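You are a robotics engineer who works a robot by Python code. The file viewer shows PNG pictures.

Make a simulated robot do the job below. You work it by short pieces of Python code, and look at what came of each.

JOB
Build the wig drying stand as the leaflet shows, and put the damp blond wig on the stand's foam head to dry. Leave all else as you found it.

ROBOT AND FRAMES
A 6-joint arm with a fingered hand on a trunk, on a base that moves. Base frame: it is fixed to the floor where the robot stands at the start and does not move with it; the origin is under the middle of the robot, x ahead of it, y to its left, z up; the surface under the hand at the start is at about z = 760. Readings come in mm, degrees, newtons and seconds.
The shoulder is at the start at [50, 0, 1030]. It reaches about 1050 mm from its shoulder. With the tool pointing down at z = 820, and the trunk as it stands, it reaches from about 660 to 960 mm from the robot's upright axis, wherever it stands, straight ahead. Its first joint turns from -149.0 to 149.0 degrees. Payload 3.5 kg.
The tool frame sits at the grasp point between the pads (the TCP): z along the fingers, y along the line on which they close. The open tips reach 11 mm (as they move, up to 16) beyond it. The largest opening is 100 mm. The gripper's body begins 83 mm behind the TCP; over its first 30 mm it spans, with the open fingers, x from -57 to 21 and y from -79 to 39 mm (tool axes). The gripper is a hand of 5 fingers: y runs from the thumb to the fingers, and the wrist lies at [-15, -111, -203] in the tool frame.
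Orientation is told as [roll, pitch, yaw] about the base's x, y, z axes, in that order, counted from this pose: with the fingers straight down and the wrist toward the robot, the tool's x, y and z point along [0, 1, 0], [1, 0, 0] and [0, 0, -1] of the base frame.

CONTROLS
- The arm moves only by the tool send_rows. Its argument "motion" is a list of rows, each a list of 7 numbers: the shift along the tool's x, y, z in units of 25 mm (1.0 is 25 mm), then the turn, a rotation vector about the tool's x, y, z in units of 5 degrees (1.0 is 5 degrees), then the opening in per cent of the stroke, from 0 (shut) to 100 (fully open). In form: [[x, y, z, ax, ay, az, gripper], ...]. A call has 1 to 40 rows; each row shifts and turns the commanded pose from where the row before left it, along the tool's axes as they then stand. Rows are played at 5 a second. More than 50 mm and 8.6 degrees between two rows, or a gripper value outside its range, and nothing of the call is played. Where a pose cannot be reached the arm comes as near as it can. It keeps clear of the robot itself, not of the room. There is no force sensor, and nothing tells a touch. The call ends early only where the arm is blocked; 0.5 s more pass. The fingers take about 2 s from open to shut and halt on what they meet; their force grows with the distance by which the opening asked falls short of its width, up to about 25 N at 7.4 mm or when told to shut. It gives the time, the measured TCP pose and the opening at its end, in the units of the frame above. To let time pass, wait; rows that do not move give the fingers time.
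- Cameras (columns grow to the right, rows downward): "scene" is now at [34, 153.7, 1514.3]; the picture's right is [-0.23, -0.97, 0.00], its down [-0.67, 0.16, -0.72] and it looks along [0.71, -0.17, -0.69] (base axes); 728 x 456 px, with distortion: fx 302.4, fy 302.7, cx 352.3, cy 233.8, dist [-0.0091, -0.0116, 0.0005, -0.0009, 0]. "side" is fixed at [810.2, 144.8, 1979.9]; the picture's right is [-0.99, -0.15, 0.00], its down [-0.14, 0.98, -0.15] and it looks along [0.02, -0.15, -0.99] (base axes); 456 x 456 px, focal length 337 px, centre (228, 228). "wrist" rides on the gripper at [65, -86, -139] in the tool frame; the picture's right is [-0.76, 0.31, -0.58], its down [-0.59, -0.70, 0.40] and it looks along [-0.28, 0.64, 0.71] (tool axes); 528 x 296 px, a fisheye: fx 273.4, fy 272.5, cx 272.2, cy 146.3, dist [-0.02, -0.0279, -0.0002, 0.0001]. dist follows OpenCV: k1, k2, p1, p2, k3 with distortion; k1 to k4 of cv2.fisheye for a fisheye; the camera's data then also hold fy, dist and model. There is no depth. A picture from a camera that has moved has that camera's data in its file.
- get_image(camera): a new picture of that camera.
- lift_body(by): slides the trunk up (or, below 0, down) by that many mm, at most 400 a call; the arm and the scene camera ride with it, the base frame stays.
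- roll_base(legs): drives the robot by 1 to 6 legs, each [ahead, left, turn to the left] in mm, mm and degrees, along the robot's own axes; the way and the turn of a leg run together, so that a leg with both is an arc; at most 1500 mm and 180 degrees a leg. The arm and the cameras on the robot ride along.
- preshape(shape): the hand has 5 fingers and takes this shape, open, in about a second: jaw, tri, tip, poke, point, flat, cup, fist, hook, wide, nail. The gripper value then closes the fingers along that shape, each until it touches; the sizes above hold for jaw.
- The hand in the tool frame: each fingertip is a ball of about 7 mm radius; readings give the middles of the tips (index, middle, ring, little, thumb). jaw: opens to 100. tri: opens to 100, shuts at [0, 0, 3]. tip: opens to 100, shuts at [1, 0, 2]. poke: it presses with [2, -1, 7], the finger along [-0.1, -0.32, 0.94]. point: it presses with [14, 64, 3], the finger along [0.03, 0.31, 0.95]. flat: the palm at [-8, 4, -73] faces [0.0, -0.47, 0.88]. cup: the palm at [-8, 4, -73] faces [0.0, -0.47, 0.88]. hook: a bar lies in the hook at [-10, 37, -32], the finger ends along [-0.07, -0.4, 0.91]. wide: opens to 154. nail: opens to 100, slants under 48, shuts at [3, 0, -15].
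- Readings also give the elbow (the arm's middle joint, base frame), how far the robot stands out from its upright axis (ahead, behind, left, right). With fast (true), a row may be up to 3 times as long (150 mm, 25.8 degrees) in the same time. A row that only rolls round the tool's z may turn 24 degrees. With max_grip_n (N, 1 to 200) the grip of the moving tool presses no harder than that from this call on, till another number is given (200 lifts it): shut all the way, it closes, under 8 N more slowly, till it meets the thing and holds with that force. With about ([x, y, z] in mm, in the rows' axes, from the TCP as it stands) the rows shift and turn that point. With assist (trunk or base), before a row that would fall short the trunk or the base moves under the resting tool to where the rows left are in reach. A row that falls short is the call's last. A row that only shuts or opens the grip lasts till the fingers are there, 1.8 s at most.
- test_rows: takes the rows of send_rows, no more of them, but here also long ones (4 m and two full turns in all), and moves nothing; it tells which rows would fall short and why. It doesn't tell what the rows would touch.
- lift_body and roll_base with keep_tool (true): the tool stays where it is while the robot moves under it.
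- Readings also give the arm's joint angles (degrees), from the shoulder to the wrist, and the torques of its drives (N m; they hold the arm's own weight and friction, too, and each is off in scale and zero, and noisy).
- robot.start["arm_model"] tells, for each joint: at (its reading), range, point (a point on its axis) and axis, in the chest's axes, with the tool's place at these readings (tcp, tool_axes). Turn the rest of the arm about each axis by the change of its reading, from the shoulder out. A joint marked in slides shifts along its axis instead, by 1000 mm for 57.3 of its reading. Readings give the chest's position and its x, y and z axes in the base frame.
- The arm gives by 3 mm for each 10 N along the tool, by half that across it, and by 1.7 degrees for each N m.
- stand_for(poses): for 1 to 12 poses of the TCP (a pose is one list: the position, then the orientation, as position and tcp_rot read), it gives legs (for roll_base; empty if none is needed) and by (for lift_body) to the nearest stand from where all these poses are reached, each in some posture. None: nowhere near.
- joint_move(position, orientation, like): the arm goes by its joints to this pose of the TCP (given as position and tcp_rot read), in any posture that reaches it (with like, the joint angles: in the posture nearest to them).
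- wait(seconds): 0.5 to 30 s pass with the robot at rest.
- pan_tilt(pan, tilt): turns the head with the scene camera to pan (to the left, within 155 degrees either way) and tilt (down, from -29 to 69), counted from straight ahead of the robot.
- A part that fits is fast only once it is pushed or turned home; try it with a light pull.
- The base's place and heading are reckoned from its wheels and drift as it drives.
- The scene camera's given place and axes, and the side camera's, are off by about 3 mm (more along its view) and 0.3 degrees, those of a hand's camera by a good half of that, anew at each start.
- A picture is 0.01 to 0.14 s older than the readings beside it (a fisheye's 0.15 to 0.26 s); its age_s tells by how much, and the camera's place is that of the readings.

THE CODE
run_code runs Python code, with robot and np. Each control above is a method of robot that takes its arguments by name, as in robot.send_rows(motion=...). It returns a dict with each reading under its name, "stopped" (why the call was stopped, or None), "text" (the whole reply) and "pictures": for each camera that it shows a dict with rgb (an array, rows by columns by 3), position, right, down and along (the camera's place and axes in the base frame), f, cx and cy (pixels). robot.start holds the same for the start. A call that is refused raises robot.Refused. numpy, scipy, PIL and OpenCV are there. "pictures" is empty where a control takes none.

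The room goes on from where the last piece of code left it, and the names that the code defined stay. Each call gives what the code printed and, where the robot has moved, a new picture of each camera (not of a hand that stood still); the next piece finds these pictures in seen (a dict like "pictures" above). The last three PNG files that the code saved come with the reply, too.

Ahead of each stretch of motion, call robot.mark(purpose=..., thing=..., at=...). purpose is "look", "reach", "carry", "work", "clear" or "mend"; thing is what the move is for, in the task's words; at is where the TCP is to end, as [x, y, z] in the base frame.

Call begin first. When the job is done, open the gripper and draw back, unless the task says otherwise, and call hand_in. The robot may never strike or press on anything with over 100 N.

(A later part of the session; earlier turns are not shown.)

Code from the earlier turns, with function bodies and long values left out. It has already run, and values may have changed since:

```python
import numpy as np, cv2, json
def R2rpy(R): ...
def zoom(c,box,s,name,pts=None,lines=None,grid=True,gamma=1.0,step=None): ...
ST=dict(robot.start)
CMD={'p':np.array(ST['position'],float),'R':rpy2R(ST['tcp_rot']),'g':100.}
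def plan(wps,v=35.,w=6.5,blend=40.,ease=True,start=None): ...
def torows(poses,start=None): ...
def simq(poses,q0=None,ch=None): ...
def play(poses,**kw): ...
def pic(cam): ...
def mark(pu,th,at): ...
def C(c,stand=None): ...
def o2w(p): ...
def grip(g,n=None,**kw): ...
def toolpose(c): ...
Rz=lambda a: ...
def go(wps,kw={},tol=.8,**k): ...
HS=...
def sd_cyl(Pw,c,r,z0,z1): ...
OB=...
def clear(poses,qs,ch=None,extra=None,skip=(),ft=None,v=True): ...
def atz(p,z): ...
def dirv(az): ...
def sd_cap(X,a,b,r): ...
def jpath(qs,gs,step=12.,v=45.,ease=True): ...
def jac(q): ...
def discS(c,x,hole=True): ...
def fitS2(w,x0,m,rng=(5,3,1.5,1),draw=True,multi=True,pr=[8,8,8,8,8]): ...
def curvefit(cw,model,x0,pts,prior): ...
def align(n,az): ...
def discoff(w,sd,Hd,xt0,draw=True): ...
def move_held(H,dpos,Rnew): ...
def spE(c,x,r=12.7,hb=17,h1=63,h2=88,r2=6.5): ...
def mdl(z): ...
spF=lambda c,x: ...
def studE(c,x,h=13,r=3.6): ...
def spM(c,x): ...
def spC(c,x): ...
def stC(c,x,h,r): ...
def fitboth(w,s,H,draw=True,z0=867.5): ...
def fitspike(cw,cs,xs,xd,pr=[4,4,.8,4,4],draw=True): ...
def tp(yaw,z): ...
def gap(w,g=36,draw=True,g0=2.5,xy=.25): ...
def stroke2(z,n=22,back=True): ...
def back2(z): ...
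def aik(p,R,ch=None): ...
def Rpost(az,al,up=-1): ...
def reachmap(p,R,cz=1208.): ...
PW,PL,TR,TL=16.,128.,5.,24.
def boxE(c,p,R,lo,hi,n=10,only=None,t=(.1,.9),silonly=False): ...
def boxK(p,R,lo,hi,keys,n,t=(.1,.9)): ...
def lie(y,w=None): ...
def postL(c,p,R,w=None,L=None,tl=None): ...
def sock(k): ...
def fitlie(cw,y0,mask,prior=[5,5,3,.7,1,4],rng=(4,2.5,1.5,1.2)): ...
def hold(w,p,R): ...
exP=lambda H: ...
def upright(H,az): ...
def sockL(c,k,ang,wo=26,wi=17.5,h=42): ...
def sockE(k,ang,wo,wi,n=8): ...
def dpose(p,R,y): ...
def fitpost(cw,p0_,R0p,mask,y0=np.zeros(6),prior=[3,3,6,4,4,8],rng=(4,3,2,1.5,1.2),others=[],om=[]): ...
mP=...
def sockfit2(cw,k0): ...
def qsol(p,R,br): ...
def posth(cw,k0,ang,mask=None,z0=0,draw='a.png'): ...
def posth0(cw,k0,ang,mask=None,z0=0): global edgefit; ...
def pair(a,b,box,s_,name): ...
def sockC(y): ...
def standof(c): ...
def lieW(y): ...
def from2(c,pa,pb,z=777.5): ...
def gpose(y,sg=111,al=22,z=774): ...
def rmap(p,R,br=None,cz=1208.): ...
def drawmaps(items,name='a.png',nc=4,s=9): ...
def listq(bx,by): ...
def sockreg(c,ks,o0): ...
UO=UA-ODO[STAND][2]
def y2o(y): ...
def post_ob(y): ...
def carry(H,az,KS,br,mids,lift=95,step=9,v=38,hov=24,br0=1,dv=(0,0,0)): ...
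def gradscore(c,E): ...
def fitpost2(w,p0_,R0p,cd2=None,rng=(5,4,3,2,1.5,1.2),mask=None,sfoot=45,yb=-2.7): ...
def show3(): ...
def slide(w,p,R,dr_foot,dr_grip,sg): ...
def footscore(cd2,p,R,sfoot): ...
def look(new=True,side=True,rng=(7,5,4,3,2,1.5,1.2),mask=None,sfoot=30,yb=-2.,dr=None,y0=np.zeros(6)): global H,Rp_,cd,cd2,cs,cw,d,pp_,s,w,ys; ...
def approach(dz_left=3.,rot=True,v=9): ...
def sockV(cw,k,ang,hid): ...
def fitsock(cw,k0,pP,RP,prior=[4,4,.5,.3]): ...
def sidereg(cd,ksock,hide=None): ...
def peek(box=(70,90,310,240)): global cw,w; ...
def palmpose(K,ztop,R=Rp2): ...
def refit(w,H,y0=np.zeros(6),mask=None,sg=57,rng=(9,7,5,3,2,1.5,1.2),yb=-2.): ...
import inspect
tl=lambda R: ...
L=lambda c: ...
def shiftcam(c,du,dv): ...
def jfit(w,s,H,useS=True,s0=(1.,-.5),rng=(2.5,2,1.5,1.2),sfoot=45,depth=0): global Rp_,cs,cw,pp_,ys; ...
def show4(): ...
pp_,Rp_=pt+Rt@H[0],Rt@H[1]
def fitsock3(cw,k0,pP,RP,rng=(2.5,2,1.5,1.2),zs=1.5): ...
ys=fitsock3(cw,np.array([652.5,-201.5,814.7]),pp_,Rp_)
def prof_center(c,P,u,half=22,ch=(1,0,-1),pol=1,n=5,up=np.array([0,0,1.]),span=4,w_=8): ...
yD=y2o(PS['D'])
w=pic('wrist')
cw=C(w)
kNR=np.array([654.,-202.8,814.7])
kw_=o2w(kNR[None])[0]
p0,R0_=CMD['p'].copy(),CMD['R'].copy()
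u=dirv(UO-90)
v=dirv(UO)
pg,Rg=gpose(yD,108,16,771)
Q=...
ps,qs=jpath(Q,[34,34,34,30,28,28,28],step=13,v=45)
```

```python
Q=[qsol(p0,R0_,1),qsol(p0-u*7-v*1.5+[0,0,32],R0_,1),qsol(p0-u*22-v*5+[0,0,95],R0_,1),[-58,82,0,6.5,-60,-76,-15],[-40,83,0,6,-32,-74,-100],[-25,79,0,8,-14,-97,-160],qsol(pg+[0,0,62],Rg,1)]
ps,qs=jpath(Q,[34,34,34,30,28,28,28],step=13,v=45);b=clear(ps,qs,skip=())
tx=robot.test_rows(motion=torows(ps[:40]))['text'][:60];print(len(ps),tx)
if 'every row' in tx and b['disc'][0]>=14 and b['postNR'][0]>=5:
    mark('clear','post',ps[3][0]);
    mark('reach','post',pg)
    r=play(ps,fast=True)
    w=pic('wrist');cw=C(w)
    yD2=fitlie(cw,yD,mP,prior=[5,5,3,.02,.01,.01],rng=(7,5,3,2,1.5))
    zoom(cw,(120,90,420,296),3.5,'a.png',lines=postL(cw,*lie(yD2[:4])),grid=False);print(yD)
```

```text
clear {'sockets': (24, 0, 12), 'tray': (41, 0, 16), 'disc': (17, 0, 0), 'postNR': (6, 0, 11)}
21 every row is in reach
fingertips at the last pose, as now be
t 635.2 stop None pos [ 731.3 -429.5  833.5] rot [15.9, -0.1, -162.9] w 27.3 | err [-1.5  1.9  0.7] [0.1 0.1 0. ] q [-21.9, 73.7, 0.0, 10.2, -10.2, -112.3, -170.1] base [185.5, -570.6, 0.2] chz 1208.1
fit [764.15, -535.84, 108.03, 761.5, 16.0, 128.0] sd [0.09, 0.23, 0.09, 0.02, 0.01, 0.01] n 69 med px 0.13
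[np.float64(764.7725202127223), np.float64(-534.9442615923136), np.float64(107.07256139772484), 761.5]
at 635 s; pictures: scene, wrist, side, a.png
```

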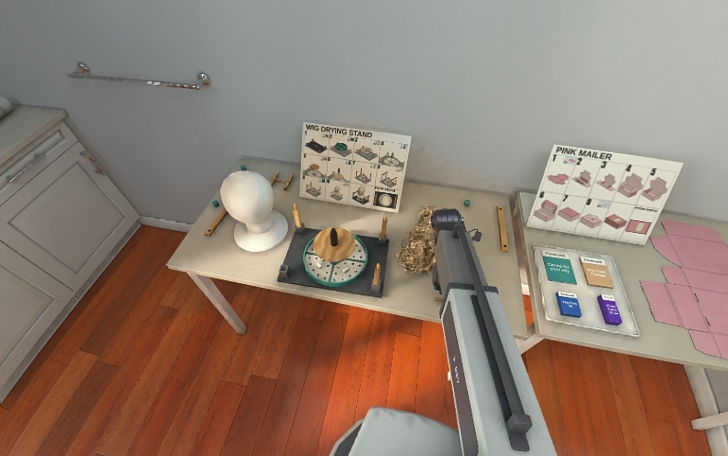

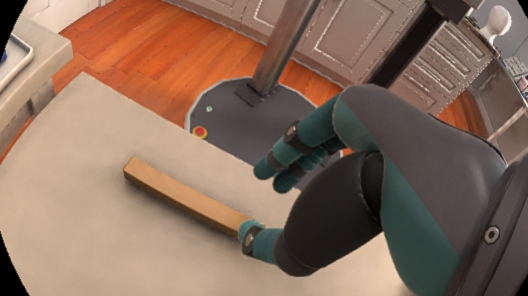

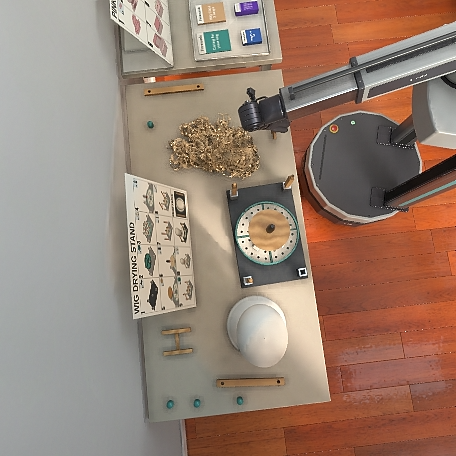

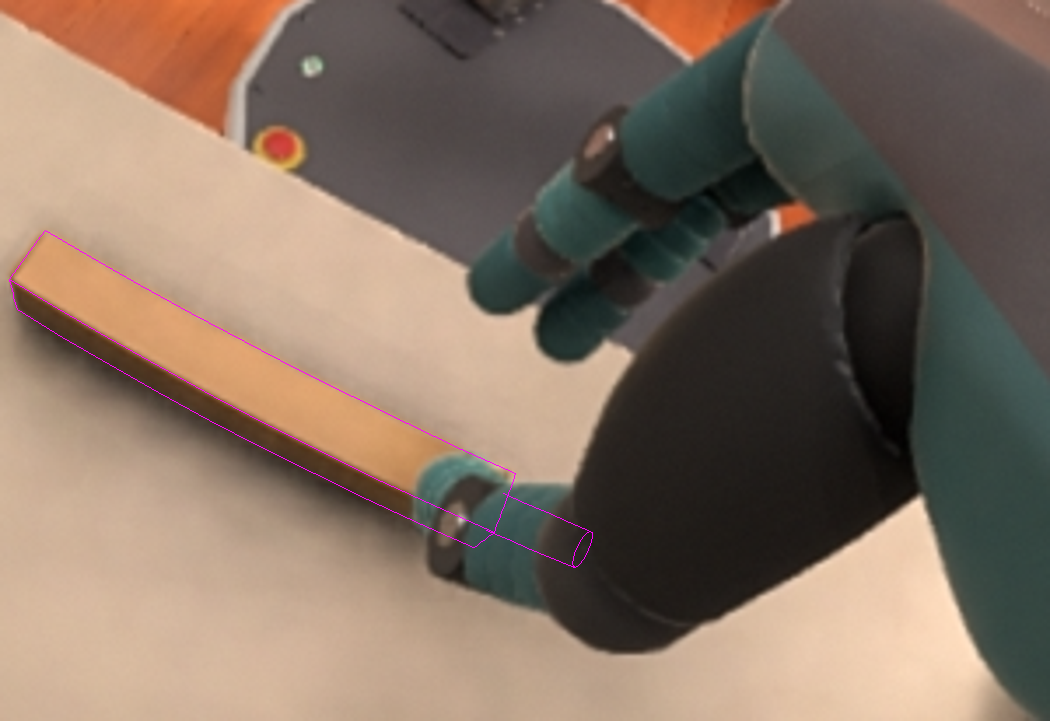

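```python
AZ=UO;KS=atz(sock('NL'),814.7);print(KS)
for sg in (70,90,108):
    pg,Rg=gpose(yD2[:4],sg,16,771);pl,Rl=lie(yD2[:4]);pgm=pg+[0,0,3]
    Hp=(Rg.T@(pl-pgm),Rg.T@Rl)
    print(sg,'pick',np.round(qsol(pg,Rg,1)),Hp[0])
    for az in (UO,UO-90,UO+90):
        Rb=upright(Hp,az)
        for hz in (60,22,-40):
            pb=KS+[0,0,hz]-Rb@Hp[0];print('  ',round(az),hz,[(np.round(q[[0,1,3,4,5,6]]).tolist(),round(m)) for q,m in aik(pb,Rb)])
```

```text
[552.9  90.7 814.7]
70 pick [ -19.   69.    0.   11.  -13. -106. -173.] [66.   0.  23.6]
   19 60 [([-71.0, 70.0, 4.0, 63.0, 15.0, -139.0], 32), ([-71.0, 70.0, 4.0, -117.0, -15.0, 41.0], 32)]
   19 22 [([-71.0, 66.0, 5.0, 53.0, 17.0, -128.0], 28), ([-71.0, 66.0, 5.0, -127.0, -17.0, 52.0], 28)]
   19 -40 [([-71.0, 61.0, 7.0, 41.0, 21.0, -116.0], 23), ([-71.0, 61.0, 7.0, -139.0, -21.0, 64.0], 23)]
   -71 60 [([-79.0, 77.0, 21.0, 108.0, 108.0, -152.0], -20), ([-79.0, 77.0, 21.0, -72.0, -108.0, 28.0], -20)]
   -71 22 [([-79.0, 74.0, 22.0, 109.0, 108.0, -149.0], -26), ([-79.0, 74.0, 22.0, -71.0, -108.0, 31.0], -26)]
   -71 -40 [([-79.0, 70.0, 23.0, 110.0, 106.0, -145.0], -37), ([-79.0, 70.0, 23.0, -70.0, -106.0, 35.0], -37)]
   109 60 [([-46.0, 75.0, 15.0, -105.0, 96.0, -8.0], 19), ([-46.0, 75.0, 15.0, 75.0, -96.0, 172.0], 0)]
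   109 22 [([-46.0, 72.0, 15.0, -105.0, 96.0, -10.0], 19), ([-46.0, 72.0, 15.0, 75.0, -96.0, 170.0], 2)]
   109 -40 [([-46.0, 67.0, 16.0, -106.0, 95.0, -15.0], 20), ([-46.0, 67.0, 16.0, 74.0, -95.0, 165.0], 7)]
90 pick [ -20.   69.    0.   11.  -12. -107. -171.] [85.3 -0.  29.1]
   19 60 [([-71.0, 72.0, 4.0, 70.0, 15.0, -146.0], 26), ([-71.0, 72.0, 4.0, -110.0, -15.0, 34.0], 34)]
   19 22 [([-71.0, 68.0, 5.0, 58.0, 16.0, -134.0], 30), ([-71.0, 68.0, 5.0, -122.0, -16.0, 46.0], 30)]
   19 -40 [([-71.0, 62.0, 6.0, 44.0, 20.0, -120.0], 24), ([-71.0, 62.0, 6.0, -136.0, -20.0, 60.0], 24)]
   -71 60 [([-79.0, 78.0, 21.0, 108.0, 109.0, -153.0], -18), ([-79.0, 78.0, 21.0, -72.0, -109.0, 27.0], -18)]
   -71 22 [([-79.0, 76.0, 21.0, 109.0, 108.0, -150.0], -23), ([-79.0, 76.0, 21.0, -71.0, -108.0, 30.0], -23)]
   -71 -40 [([-79.0, 72.0, 22.0, 110.0, 107.0, -146.0], -33), ([-79.0, 72.0, 22.0, -70.0, -107.0, 34.0], -33)]
   109 60 [([-46.0, 76.0, 14.0, -105.0, 97.0, -6.0], 18), ([-46.0, 76.0, 14.0, 75.0, -97.0, 174.0], -2)]
   109 22 [([-46.0, 73.0, 15.0, -105.0, 96.0, -9.0], 19), ([-46.0, 73.0, 15.0, 75.0, -96.0, 171.0], 1)]
   109 -40 [([-46.0, 69.0, 16.0, -106.0, 95.0, -13.0], 20), ([-46.0, 69.0, 16.0, 74.0, -95.0, 167.0], 5)]
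108 pick [ -22.   69.    0.   11.  -10. -107. -170.] [102.6   0.   34.1]
   19 60 [([-71.0, 73.0, 4.0, 76.0, 14.0, -153.0], 19), ([-71.0, 73.0, 4.0, -104.0, -14.0, 27.0], 35)]
   19 22 [([-71.0, 70.0, 4.0, 63.0, 15.0, -139.0], 32), ([-71.0, 70.0, 4.0, -117.0, -15.0, 41.0], 32)]
   19 -40 [([-71.0, 64.0, 6.0, 48.0, 19.0, -123.0], 26), ([-71.0, 64.0, 6.0, -132.0, -19.0, 57.0], 26)]
   -71 60 [([-79.0, 79.0, 21.0, 108.0, 109.0, -154.0], -16), ([-79.0, 79.0, 21.0, -72.0, -109.0, 26.0], -16)]
   -71 22 [([-79.0, 77.0, 21.0, 108.0, 108.0, -152.0], -20), ([-79.0, 77.0, 21.0, -72.0, -108.0, 28.0], -20)]
   -71 -40 [([-79.0, 73.0, 22.0, 110.0, 107.0, -148.0], -30), ([-79.0, 73.0, 22.0, -70.0, -107.0, 32.0], -30)]
   109 60 [([-46.0, 78.0, 14.0, -105.0, 97.0, -5.0], 18), ([-46.0, 78.0, 14.0, 75.0, -97.0, 175.0], -3)]
   109 22 [([-46.0, 75.0, 15.0, -105.0, 96.0, -8.0], 19), ([-46.0, 75.0, 15.0, 75.0, -96.0, 172.0], 0)]
   109 -40 [([-46.0, 70.0, 16.0, -106.0, 95.0, -12.0], 20), ([-46.0, 70.0, 16.0, 74.0, -95.0, 168.0], 4)]
at 635 s; pictures: none, as the robot has not moved
```

```python
pg,Rg=gpose(yD2[:4],107,16,771);print(pg,np.round(qsol(pg,Rg,1),1))
mark('reach','post',pg)
r=go([(pg+[0,0,20],Rg,28),(pg,Rg,26)],v=22)
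r=grip(0,12)
w=pic('wrist');cw=C(w)
yD3=fitlie(cw,yD2[:4],mP,prior=[3,3,3,.02,.01,.01],rng=(5,3,2,1.5))
H=hold(w,*lie(yD3[:4]));print(H)
zoom(cw,(120,90,420,296),3.5,'a.png',lines=postL(cw,*lie(yD3[:4])),grid=False)
```

```text
[ 731.  -434.1  771. ] [ -22.    68.6    0.    11.1  -10.5 -107.1 -169.9]
t 636.5 stop None pos [ 730.4 -433.7  775.4] rot [16.2, -0.2, -162.2] w 26.0 | err [-0.6  0.4  4.4] [-0.3  0.1 -0.2] q [-21.8, 68.8, 0.0, 11.2, -10.6, -107.5, -169.9] base [185.5, -570.6, 0.2] chz 1208.6
t 637.6 stop None pos [ 730.4 -434.2  774.4] rot [16.0, -0.5, -162.1] w 14.3 | err [-0.6 -0.1  3.4] [-0.2  0.5 -0.1] q [-21.8, 68.8, 0.0, 11.2, -10.5, -107.9, -170.0] base [185.5, -570.6, 0.2] chz 1208.5
tips [[9.4, 14.8, 4.0], [-8.2, 14.3, 3.7], [-24.9, -16.9, -40.6], [-33.3, -16.1, -49.4], [0.2, -17.1, 3.6]]
fit [768.15, -536.1, 113.36, 761.5, 16.0, 128.0] sd [0.13, 0.17, 0.1, 0.02, 0.01, 0.01] n 36 med px 0.06
(array([103.2,  -4.5,  34.8]), array([[ 0.3, -0.1, -1. ],
       [ 0. , -1. ,  0.1],
       [-1. , -0. , -0.3]]))
at 638 s; pictures: scene, wrist, side, a.png
```

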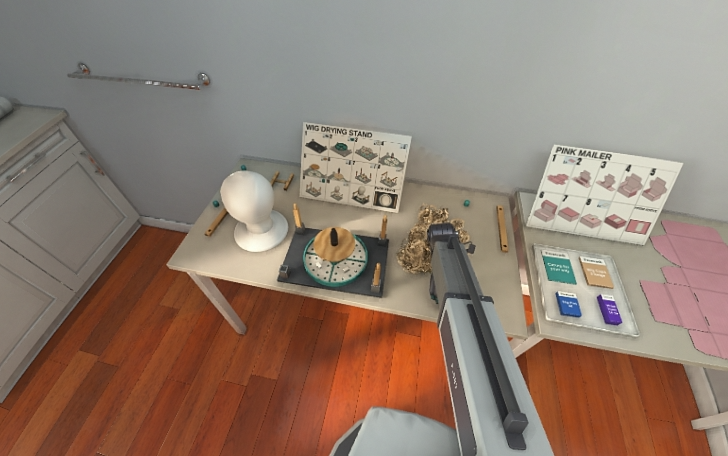

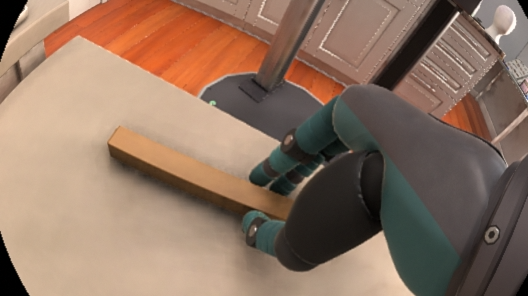

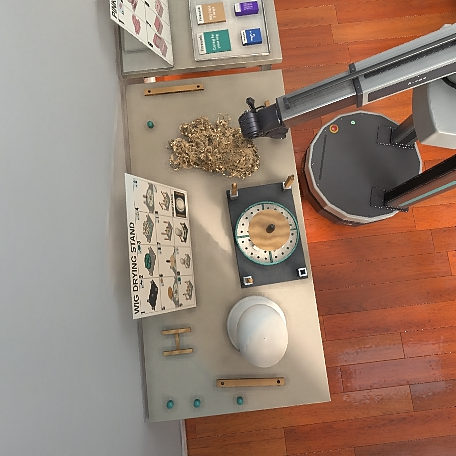

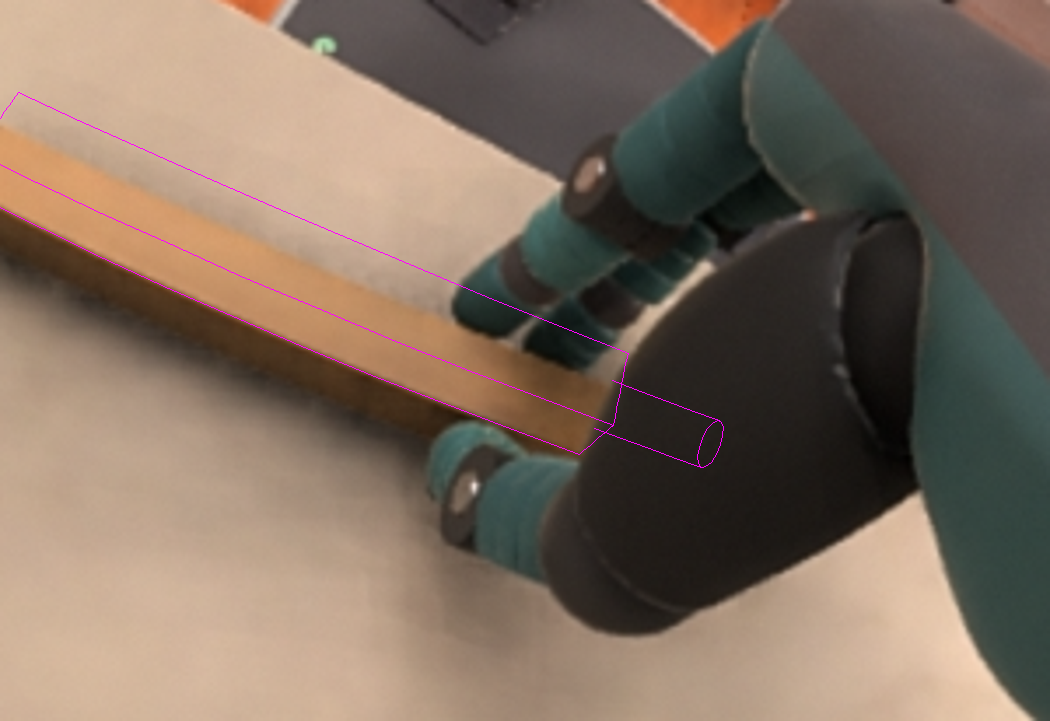

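```python
w=pic('wrist');cw=C(w);print(w['st']['fingertips'],w['st'].get('opening'))
def gridlie(cw,y0,sg=107):
    best=[]
    p,R=lie(y0);keys=[k for k,e in boxE(cw,p,R,[-8,-8,0],[8,8,PL])]
    g=p+R[:,2]*sg
    for dh in np.arange(-14,14.1,1):
        for dl in np.arange(-5,5.1,1):
            h=y0[2]+dh;gg=g+dirv(h+90)*dl;f=gg-dirv(h)*sg;y=[f[0],f[1],h,y0[3]];p_,R_=lie(y)
            E=boxK(p_,R_,[-8,-8,0],[8,8,85],[k for k in keys if k[0]==2],[5,5,20],(.1,.9))
            best.append((gradscore(cw,E),dh,dl,y))
    best.sort(key=lambda b:-b[0]);print([b[:3] for b in best[:4]]);return best[0][3]
y_=gridlie(cw,yD2[:4])
yD3=fitlie(cw,y_,mP,prior=[3,3,3,.02,.01,.01],rng=(3,2,1.5))
H=hold(w,*lie(yD3[:4]));print(H)
zoom(cw,(90,90,390,296),3.5,'a.png',lines=postL(cw,*lie(yD3[:4])),grid=False)
```

```text
[[9.4, 14.8, 4.0], [-8.2, 14.3, 3.7], [-24.9, -16.9, -40.6], [-33.3, -16.1, -49.4], [0.2, -17.1, 3.6]] None
[(np.float64(15.67670408441713), np.float64(5.0), np.float64(-2.0)), (np.float64(15.37026291438089), np.float64(6.0), np.float64(-1.0)), (np.float64(14.611435073038976), np.float64(4.0), np.float64(-3.0)), (np.float64(13.987585610717513), np.float64(7.0), np.float64(0.0))]
fit [775.39, -532.79, 113.31, 761.5, 16.0, 128.0] sd [0.09, 0.16, 0.08, 0.02, 0.01, 0.01] n 70 med px 0.13
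(array([102.3, -12.4,  34.4]), array([[ 0.3, -0.1, -1. ],
       [ 0. , -1. ,  0.1],
       [-1. , -0. , -0.3]]))
at 638 s; pictures: a.png
```

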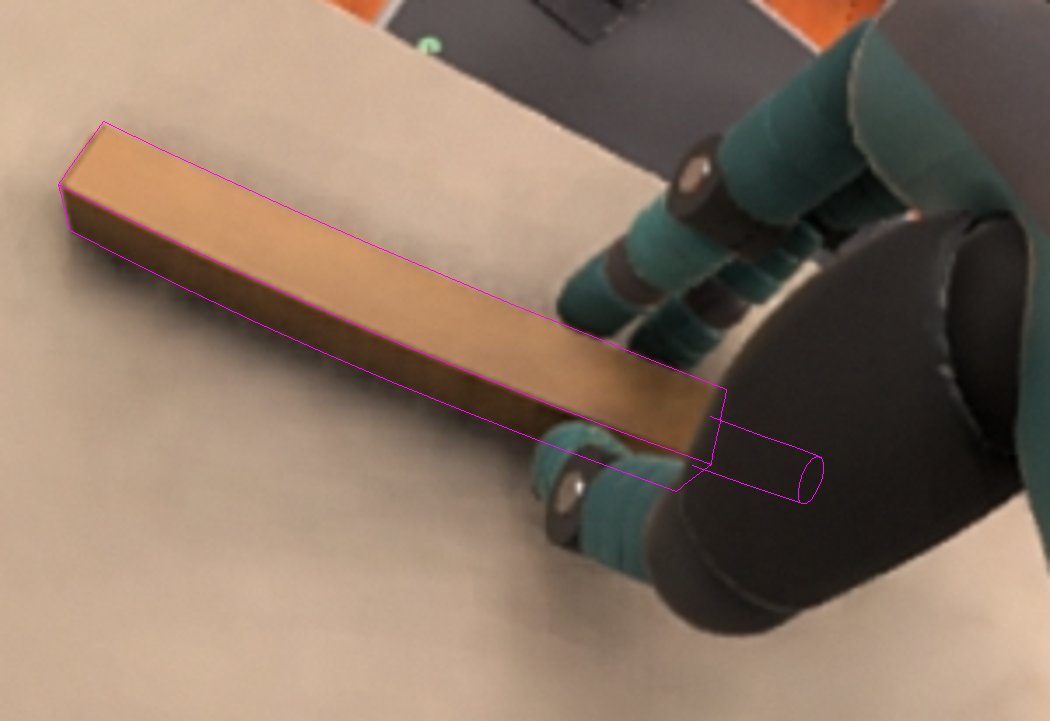

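```python
mark('carry','post',KS+[-30,-10,70])
p0,R0_=CMD['p'].copy(),CMD['R'].copy()
r=play([(p0+[0,0,z],R0_,0) for z in (3,6,10,17,28,42)],max_grip_n=12)
w=pic('wrist');print(ST['fingertips'])
pl,Rl=lie(yD2[:4]);Hn=(np.array([102.3,-1.,34.4]),Rg.T@Rl)
print(Hn)
cw=C(w);pt,Rt=toolpose(w)
zoom(cw,(90,90,390,296),3.5,'a.png',lines=postL(cw,pt+Rt@Hn[0],Rt@Hn[1]),grid=False)
```

```text
t 639.4 stop None pos [ 730.2 -435.2  812.1] rot [16.2, 0.0, -162.2] w 11.4 | err [-0.8 -1.1 -0.9] [-0.2 -0.1 -0.2] q [-21.8, 71.9, 0.0, 10.4, -10.8, -110.3, -170.5] base [185.5, -570.6, 0.2] chz 1207.6
[[8.1, 12.5, 3.1], [-9.0, 12.1, 5.0], [-23.4, -19.6, -53.9], [-31.8, -16.4, -62.4], [-0.5, -14.9, 2.3]]
(array([102.3,  -1. ,  34.4]), array([[ 0.3, -0. , -1. ],
       [ 0. , -1. ,  0. ],
       [-1. , -0. , -0.3]]))
at 639 s; pictures: scene, wrist, side, a.png
```

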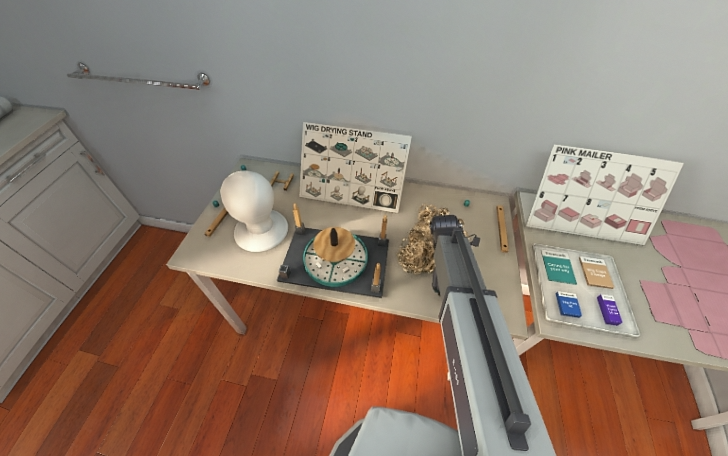

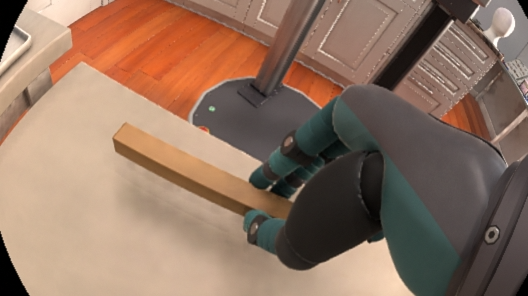

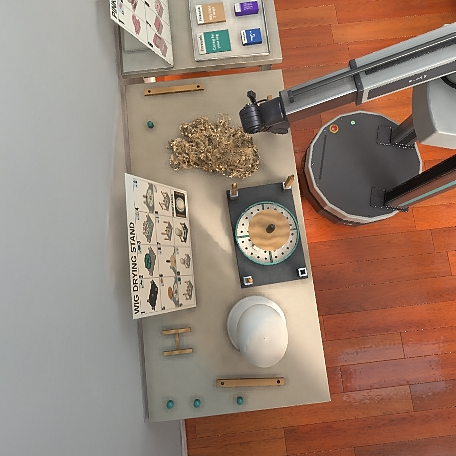

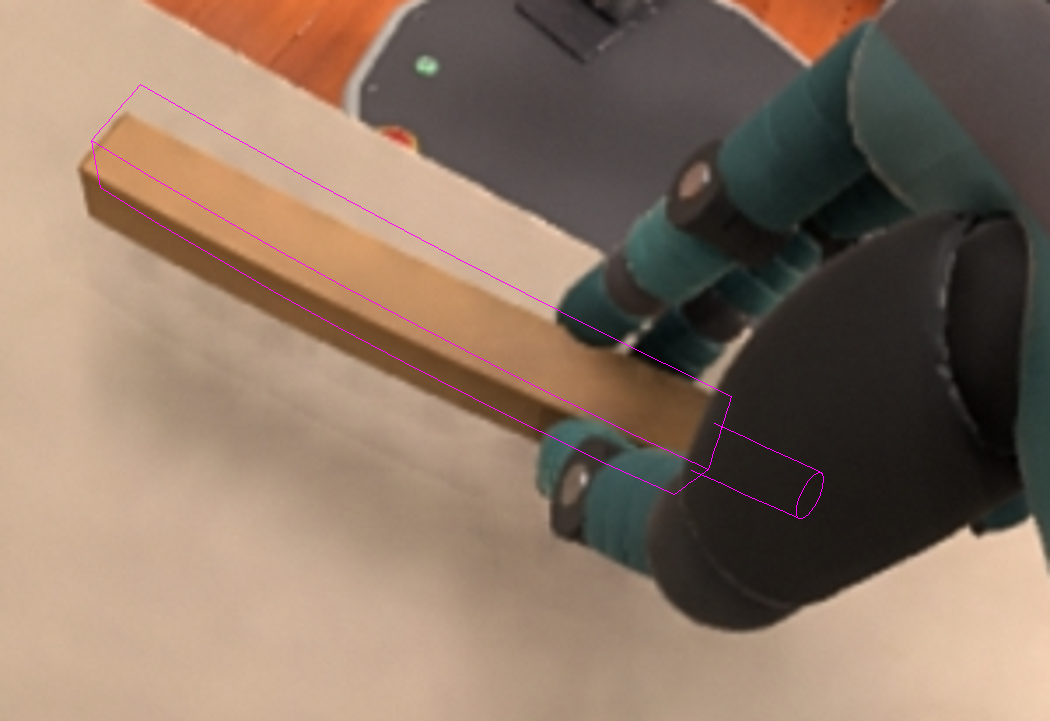

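```python
OB.pop('postD',None)
H=refit(w,Hn,y0=[0,0,0,0,-3.5],sg=107,rng=(5,4,3,2,1.5,1.2));print(H)
zoom(cw,(90,90,390,296),3.5,'a.png',lines=postL(cw,pt+Rt@H[0],Rt@H[1]),grid=False)
Rb=upright(H,AZ);pb=KS+[0,0,22]-Rb@H[0];qb=qsol(pb,Rb,0);qb2=qsol(pb+[0,0,45],Rb,0)
p0,R0_=CMD['p'].copy(),CMD['R'].copy();q0=qsol(p0,R0_,1)
Q=[q0,[-22.5,78,0,9.5,-8,-106,-168],[-31,84,0,6,12,-74,-160],[-50,84,0,3.5,50,-25,-155],[-66,78,0,3.5,72,8,-151],qb2,qb]
print([np.round(q) for q in Q])
ps,qs=jpath(Q,[0]*len(Q),step=9,v=40);b=clear(ps,qs,extra=exP(H))
print(len(ps),robot.test_rows(motion=torows(ps[:40]))['text'][:160])
for (p,R,g),q in zip(ps,qs):print(p.round(),(p+R@H[0]).round(),np.round(q))
```

```text
fit [2.07, 1.15, 2.65, -3.49, 0.01] sd [0.46, 0.22, 0.24, 0.45, 0.25] n 74 med px 0.07
(array([102.4,  -4.3,  41.7]), array([[ 0.3,  0. , -0.9],
       [ 0. , -1. ,  0. ],
       [-0.9, -0. , -0.3]]))
[array([ -22.,   72.,    0.,   10.,  -11., -110., -171.]), array([ -22.,   78.,    0.,   10.,   -8., -106., -168.]), array([ -31,   84,    0,    6,   12,  -74, -160]), array([ -50.,   84.,    0.,    4.,   50.,  -25., -155.]), array([ -66.,   78.,    0.,    4.,   72.,    8., -151.]), array([ -69.,   75.,    0.,    3.,   94.,    9., -169.]), array([ -69.,   71.,    0.,    4.,   67.,   10., -142.])]
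clear {'sockets': (14, 24, 34), 'wig': (9, 6, 34), 'spike': (20, 13, 33), 'postFR': (27, 10, 34), 'postNR': (38, 8, 0)}
25 every row is in reach
fingertips at the last pose, as now bent (base frame): [[543.0, 104.0, 940.0], [549.0, 106.0, 956.0], [514.0, 57.0, 988.0], [509.0, 58.0, 
[ 741. -427.  829.] [ 779. -530.  817.] [ -22.   74.    0.   10.  -10. -110. -170.]
[ 757. -412.  854.] [ 794. -516.  840.] [ -22.   77.    0.   10.   -9. -107. -169.]
[ 767. -392.  871.] [ 804. -495.  853.] [ -23.   79.    0.    9.   -6. -104. -167.]
[ 774. -362.  883.] [ 813. -462.  859.] [ -24.   81.    0.    8.   -3.  -98. -165.]
[ 779. -322.  895.] [ 820. -420.  863.] [ -26.   82.    0.    8.    1.  -91. -163.]
[ 780. -279.  908.] [ 823. -372.  868.] [ -28.   83.    0.    7.    5.  -84. -162.]
[ 778. -235.  921.] [ 823. -323.  871.] [ -30.   84.    0.    6.   10.  -77. -160.]
[ 772. -195.  931.] [ 819. -277.  873.] [ -32.   84.    0.    6.   14.  -70. -159.]
[ 763. -158.  943.] [ 811. -233.  878.] [ -34.   84.    0.    5.   19.  -64. -159.]
[ 752. -121.  959.] [ 801. -189.  886.] [ -36.   84.    0.    5.   24.  -58. -158.]
[739. -87. 976.] [ 787. -146.  897.] [ -39.   84.    0.    4.   29.  -52. -158.]
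[724. -54. 996.] [ 772. -105.  910.] [ -41.   84.    0.    4.   34.  -46. -157.]
[ 709.  -24. 1017.] [756. -65. 925.] [ -44.   84.    0.    4.   39.  -39. -156.]
[ 694.    5. 1038.] [739. -27. 942.] [ -47.   84.    0.    4.   45.  -32. -156.]
[ 679.   31. 1060.] [721.   9. 959.] [ -50.   84.    0.    4.   50.  -25. -155.]
[ 660.   56. 1072.] [697.  44. 969.] [ -54.   83.    0.    4.   55.  -15. -154.]
[ 634.   75. 1070.] [666.  71. 964.] [ -59.   81.    0.    4.   61.   -4. -152.]
[ 606.   85. 1054.] [630.  87. 946.] [ -64.   79.    0.    4.   67.    5. -151.]
[ 581.   91. 1032.] [594.  97. 922.] [ -67.   78.    0.    3.   74.    8. -152.]
[ 559.   94. 1013.] [567.  98. 902.] [ -68.   77.    0.    3.   86.    9. -160.]
[547.  93. 996.] [553.  93. 885.] [ -69.   76.    0.    3.   94.    9. -169.]
[547.  89. 980.] [552.  87. 870.] [ -69.   74.    0.    3.   92.    9. -167.]
[547.  88. 965.] [552.  86. 855.] [ -69.   73.    0.    4.   85.   10. -159.]
[547.  90. 954.] [553.  88. 843.] [ -69.   72.    0.    4.   75.   10. -149.]
[547.  92. 948.] [553.  91. 837.] [ -69.   71.    0.    4.   67.   10. -142.]
at 639 s; pictures: scene, wrist, side, a.png
```

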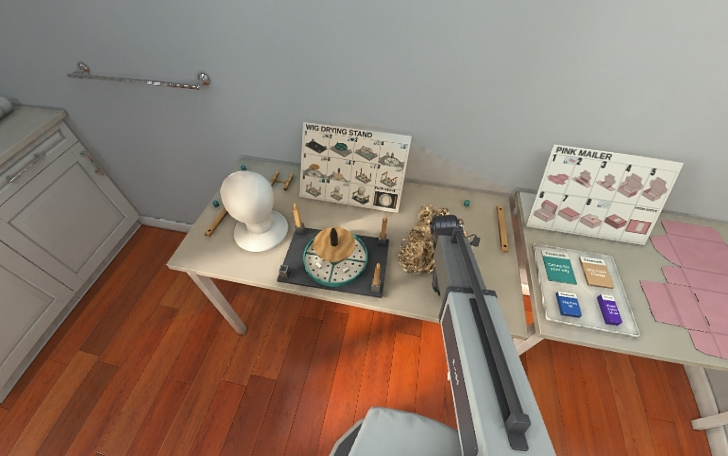

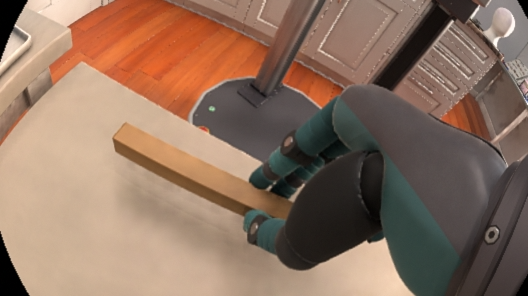

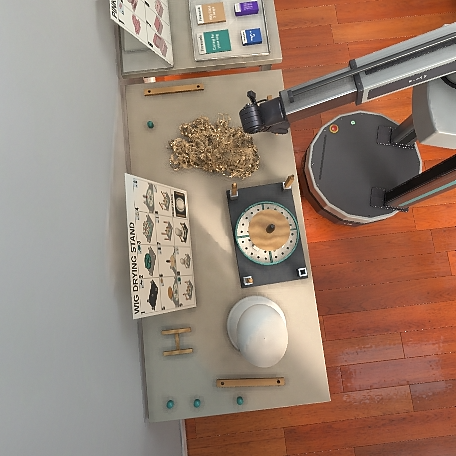

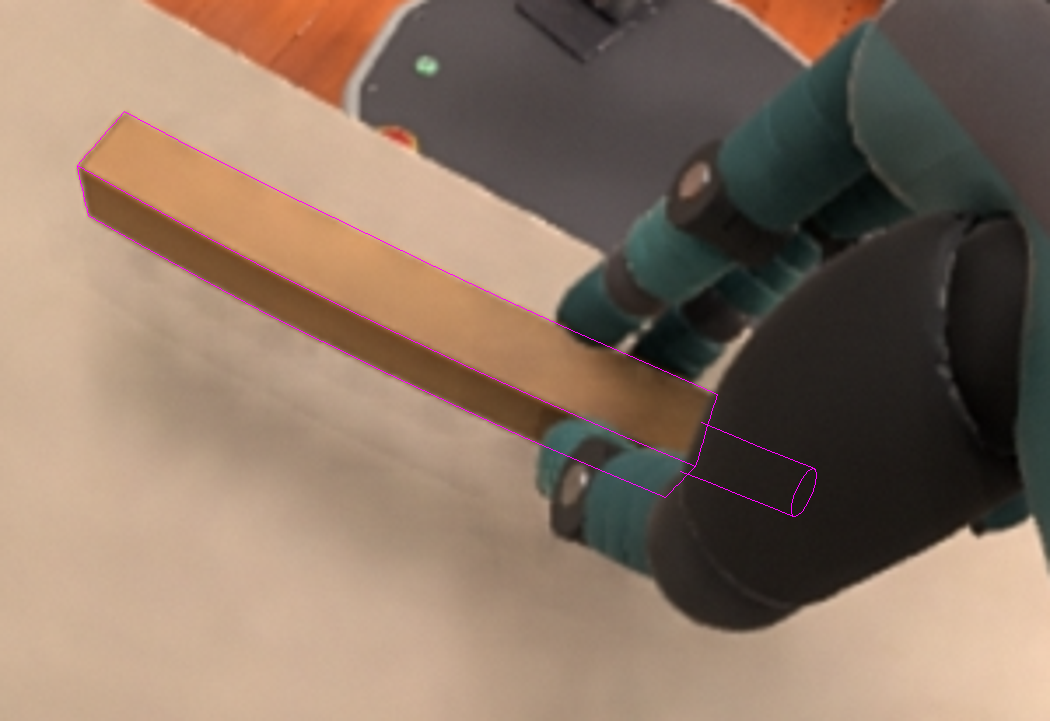

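```python
Q=[q0,[-22.5,79,0,9.5,-8,-106,-168],[-31,89,0,6,12,-76,-160],[-50,88,0,3.5,44,-28,-151],[-65,79,0,3.6,62,4,-143],qb]
ps,qs=jpath(Q,[0]*len(Q),step=9,v=42);b=clear(ps,qs,extra=exP(H))
tx=robot.test_rows(motion=torows(ps[:40]))['text'][:60];print(len(ps),tx)
for (p,R,g),q in list(zip(ps,qs))[-7:]:print(p.round(),(p+R@H[0]).round(),np.round(q))
if 'every row' in tx and min(v_[0] for k,v_ in b.items() if k!='sockets')>28 and b['sockets'][0]>10:
    r=play(ps,fast=True)
    look()
```

```text
clear {'sockets': (14, 21, 34), 'wig': (38, 1, 42), 'postFR': (21, 10, 34)}
22 every row is in reach
fingertips at the last pose, as now be
[ 658.   61. 1107.] [ 698.   50. 1004.] [ -54.   87.    0.    4.   49.  -19. -149.]
[ 630.   82. 1095.] [660.  81. 989.] [ -59.   84.    0.    4.   55.   -8. -146.]
[ 602.   94. 1068.] [624.  98. 960.] [ -63.   81.    0.    4.   60.    1. -144.]
[ 580.   97. 1036.] [596. 102. 926.] [ -66.   78.    0.    4.   63.    5. -143.]
[563.  97. 999.] [574. 101. 889.] [ -68.   75.    0.    4.   65.    8. -142.]
[552.  94. 967.] [559.  96. 857.] [ -69.   72.    0.    4.   67.   10. -142.]
[547.  92. 948.] [553.  91. 837.] [ -69.   71.    0.    4.   67.   10. -142.]
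at 639 s; pictures: scene, wrist, side
```

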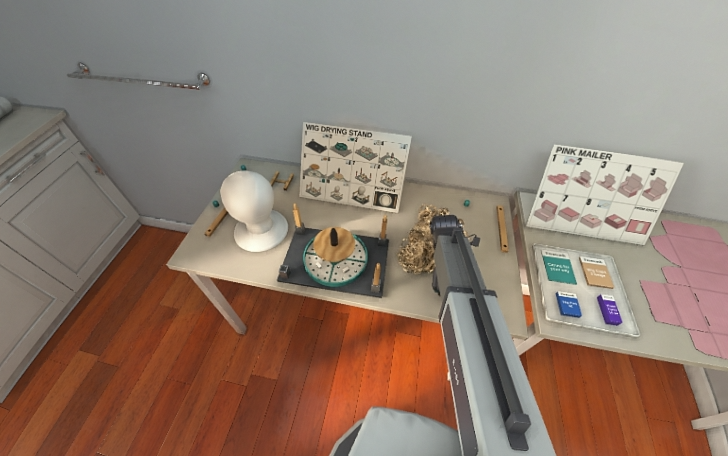

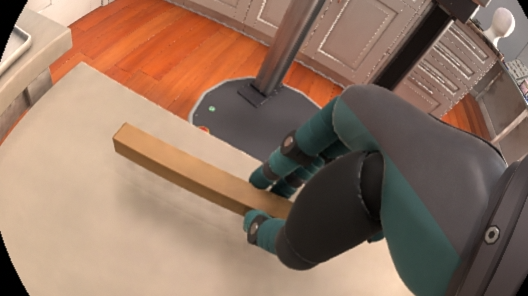

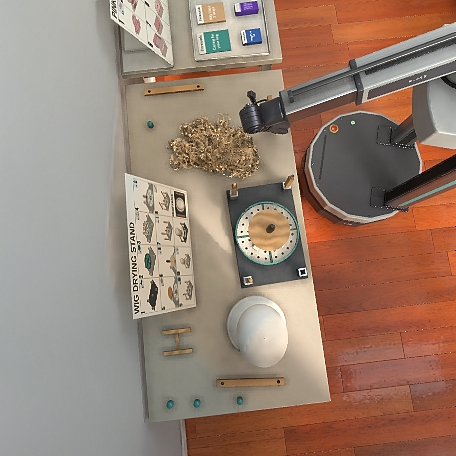

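```python
Q=[q0,[-22.5,79,0,9,-8,-106,-168],[-31,90,0,4.5,12,-76,-160],[-50,88,0,2.5,44,-28,-151],[-65,79,0,3.3,62,4,-143],qb]
ps,qs=jpath(Q,[0]*len(Q),step=9,v=42);b=clear(ps,qs,extra=exP(H))
tx=robot.test_rows(motion=torows(ps[:40]))['text'][:60];print(len(ps),tx)
if 'every row' in tx and min(v_[0] for k,v_ in b.items() if k!='sockets')>28 and b['sockets'][0]>10:
    r=play(ps,fast=True)
    look()
```

```text
clear {'sockets': (14, 21, 34), 'wig': (41, 0, 42), 'postFR': (41, 10, 33)}
22 every row is in reach
fingertips at the last pose, as now be
t 644.7 stop None pos [545.9  94.2 949. ] rot [-70.7, -0.9, 111.3] w 10.2 | err [-0.9  2.3  1.4] [ 0.2 -0.1 -0.1] q [-69.3, 70.9, 0.0, 4.1, 65.4, 10.1, -139.9] base [185.5, -570.6, 0.2] chz 1208.9
fit [4.06, 3.85, -2.29, -1.06, 2.11, -0.9] sd [0.76, 0.83, 0.5, 0.8, 0.71, 0.24] n 92 med px 0.10
fit [554.35, 89.11] sd [0.06, 0.06] n 109 med px 0.15
wrist only [-2.9  7.  19.4] [-0.9  2.  -0.9] grip slide -4.9
side slide -9.0 [ 1.   1.   0.9  0.8  0.4  0.3  0.4  0.2  0.1 -0.1]
tips [[7.8, 10.7, 2.5], [-7.7, 10.7, 4.0], [-22.8, -19.3, -55.8], [-31.6, -17.1, -63.1], [-1.1, -15.5, 1.9]] 
foot-socket [-8.1  0.9 23.6] tilt [-2.3  3.1 -0.9] H [102.6  -6.2  35. ]
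at 645 s; pictures: scene, wrist, side, a.png, b.png
```

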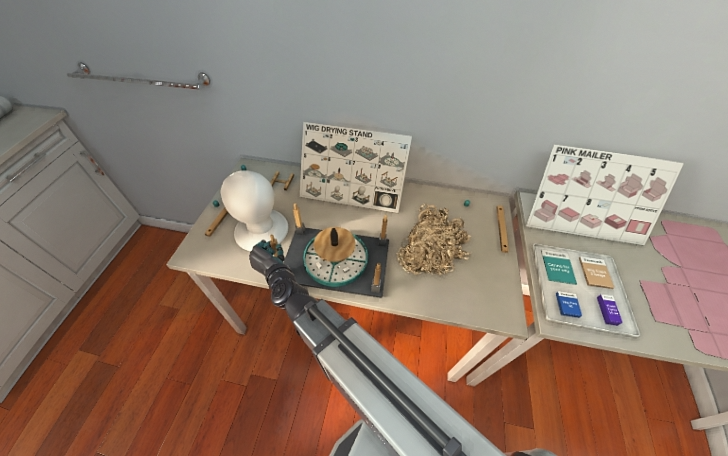

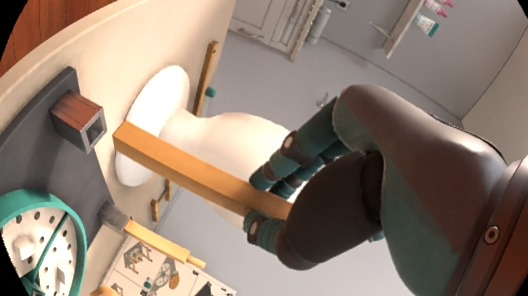

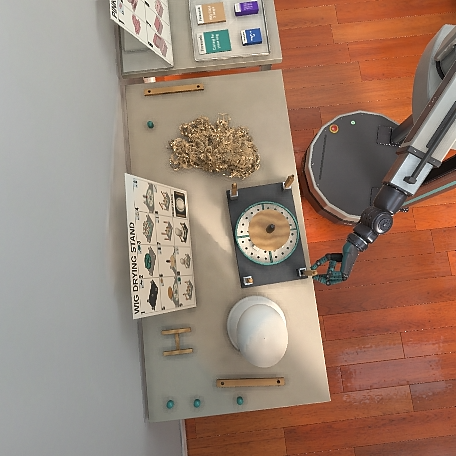

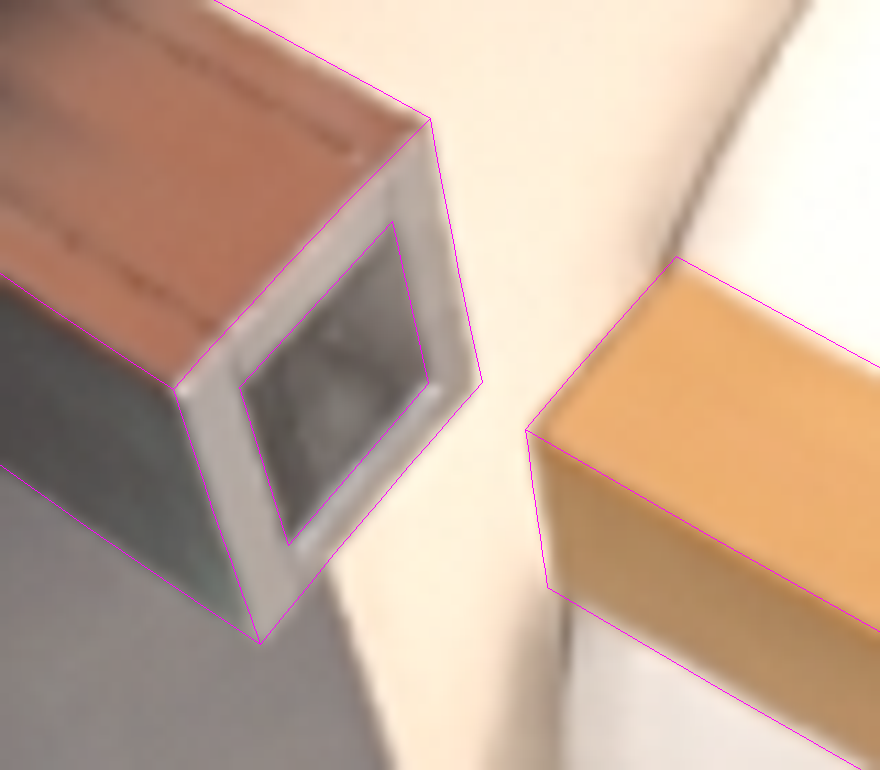

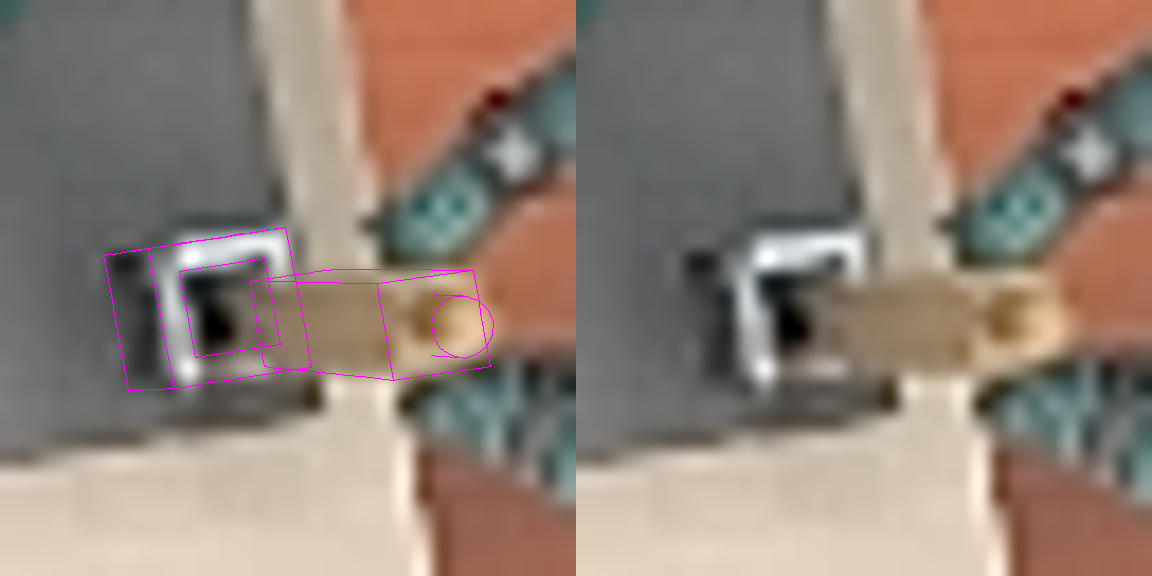

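```python
look(new=False,dr=-5,rng=(2,1.5,1.2))
Rn=(Rz(AZ+180)@Rp_.T@CMD['R']);dp=ys[:3]+[0,0,4]-pp_
ps=plan([(move_held(H,dp,Rn),Rn,0)],v=7,w=1.5);qs,e=simq(ps);print(np.round(qs),e.max())
```

```text
fit [3.21, 3.74, -3.89, 1.01, -0.88, -0.03] sd [0.77, 0.84, 0.48, 0.81, 0.73, 0.24] n 92 med px 0.10
fit [554.35, 89.11] sd [0.06, 0.06] n 109 med px 0.15
wrist only [-3.2  6.6 19.6] [-1.3  2.2 -1. ] grip slide -5.1
tips [[7.8, 10.7, 2.5], [-7.7, 10.7, 4.0], [-22.8, -19.3, -55.8], [-31.6, -17.1, -63.1], [-1.1, -15.5, 1.9]] 
foot-socket [-6.1  3.3 21.9] tilt [-1.  2. -1.] H [103.3  -4.8  38.2]
[[ -69.   70.    0.    4.   63.   10. -137.]
 [ -69.   70.    0.    4.   57.   10. -132.]
 [ -69.   69.    0.    4.   50.   11. -125.]
 [ -69.   68.    0.    4.   45.   11. -121.]
 [ -69.   68.    0.    4.   42.   12. -119.]] 1.4464466483992898e-12
at 645 s; pictures: a.png, b.png
```

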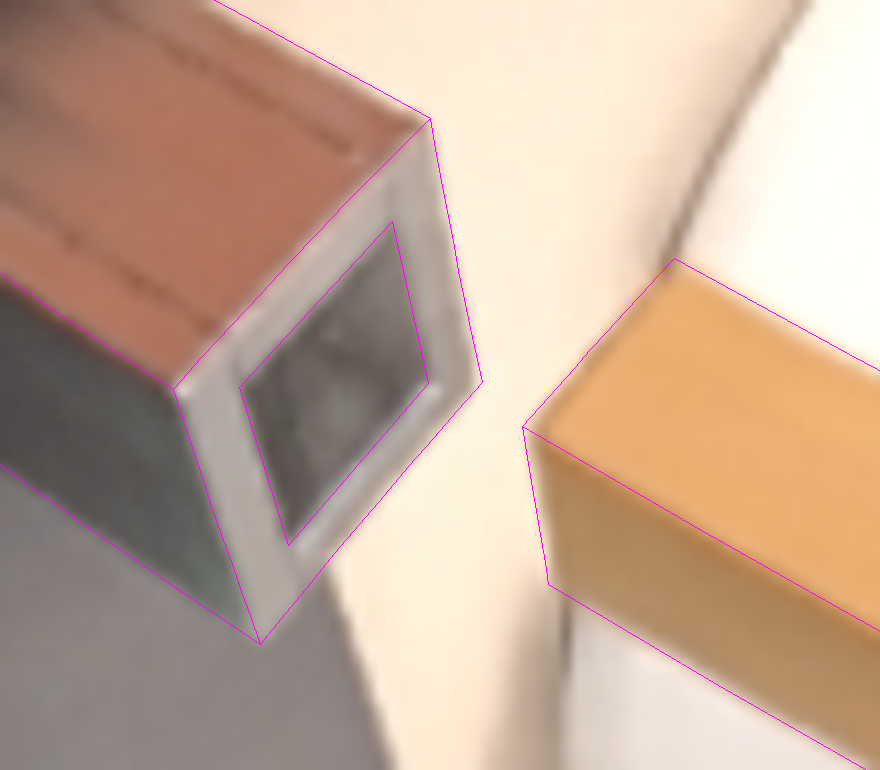

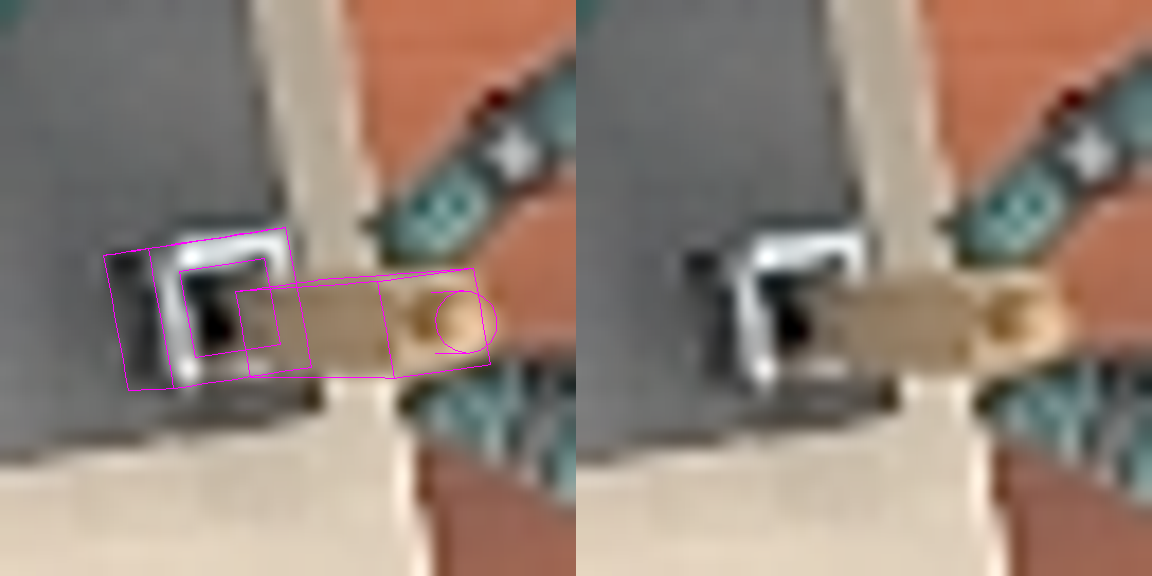

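```python
pp_,Rp_=slide(w,pp_,Rp_,-1.3,0,107);H=hold(w,pp_,Rp_)
Rn=(Rz(AZ+180)@Rp_.T@CMD['R']);dp=ys[:3]+[0,0,4]-pp_
r=play(plan([(move_held(H,dp,Rn),Rn,0)],v=7,w=1.5))
look(rng=(3,2,1.5,1.2),dr=-6)
```

```text
t 646.1 stop None pos [550.2  86.9 929.9] rot [-73.4, -1.4, 112.3] w 10.3 | err [1.2 0.3 0.9] [ 0.1  0.  -0.1] q [-68.6, 67.9, 0.0, 4.2, 39.9, 12.6, -116.0] base [185.5, -570.6, 0.2] chz 1208.9
fit [3.07, 3.68, -1.79, -0.05, 0.02, -0.13] sd [0.69, 0.78, 0.43, 0.69, 0.61, 0.23] n 92 med px 0.06
fit [553.08, 86.16] sd [0.1, 0.08] n 69 med px 0.20
wrist only [6.2 4.1 2.3] [-0.1  0.2 -0.2] grip slide -5.0
tips [[7.8, 10.7, 2.5], [-7.7, 10.7, 4.0], [-22.8, -19.3, -55.8], [-31.6, -17.1, -63.1], [-1.1, -15.5, 1.9]] 
foot-socket [ 2.7 -0.1  4.8] tilt [-0.3  0.4 -0.2] H [102.5  -5.6  36.2]
at 646 s; pictures: scene, wrist, side, a.png, b.png
```

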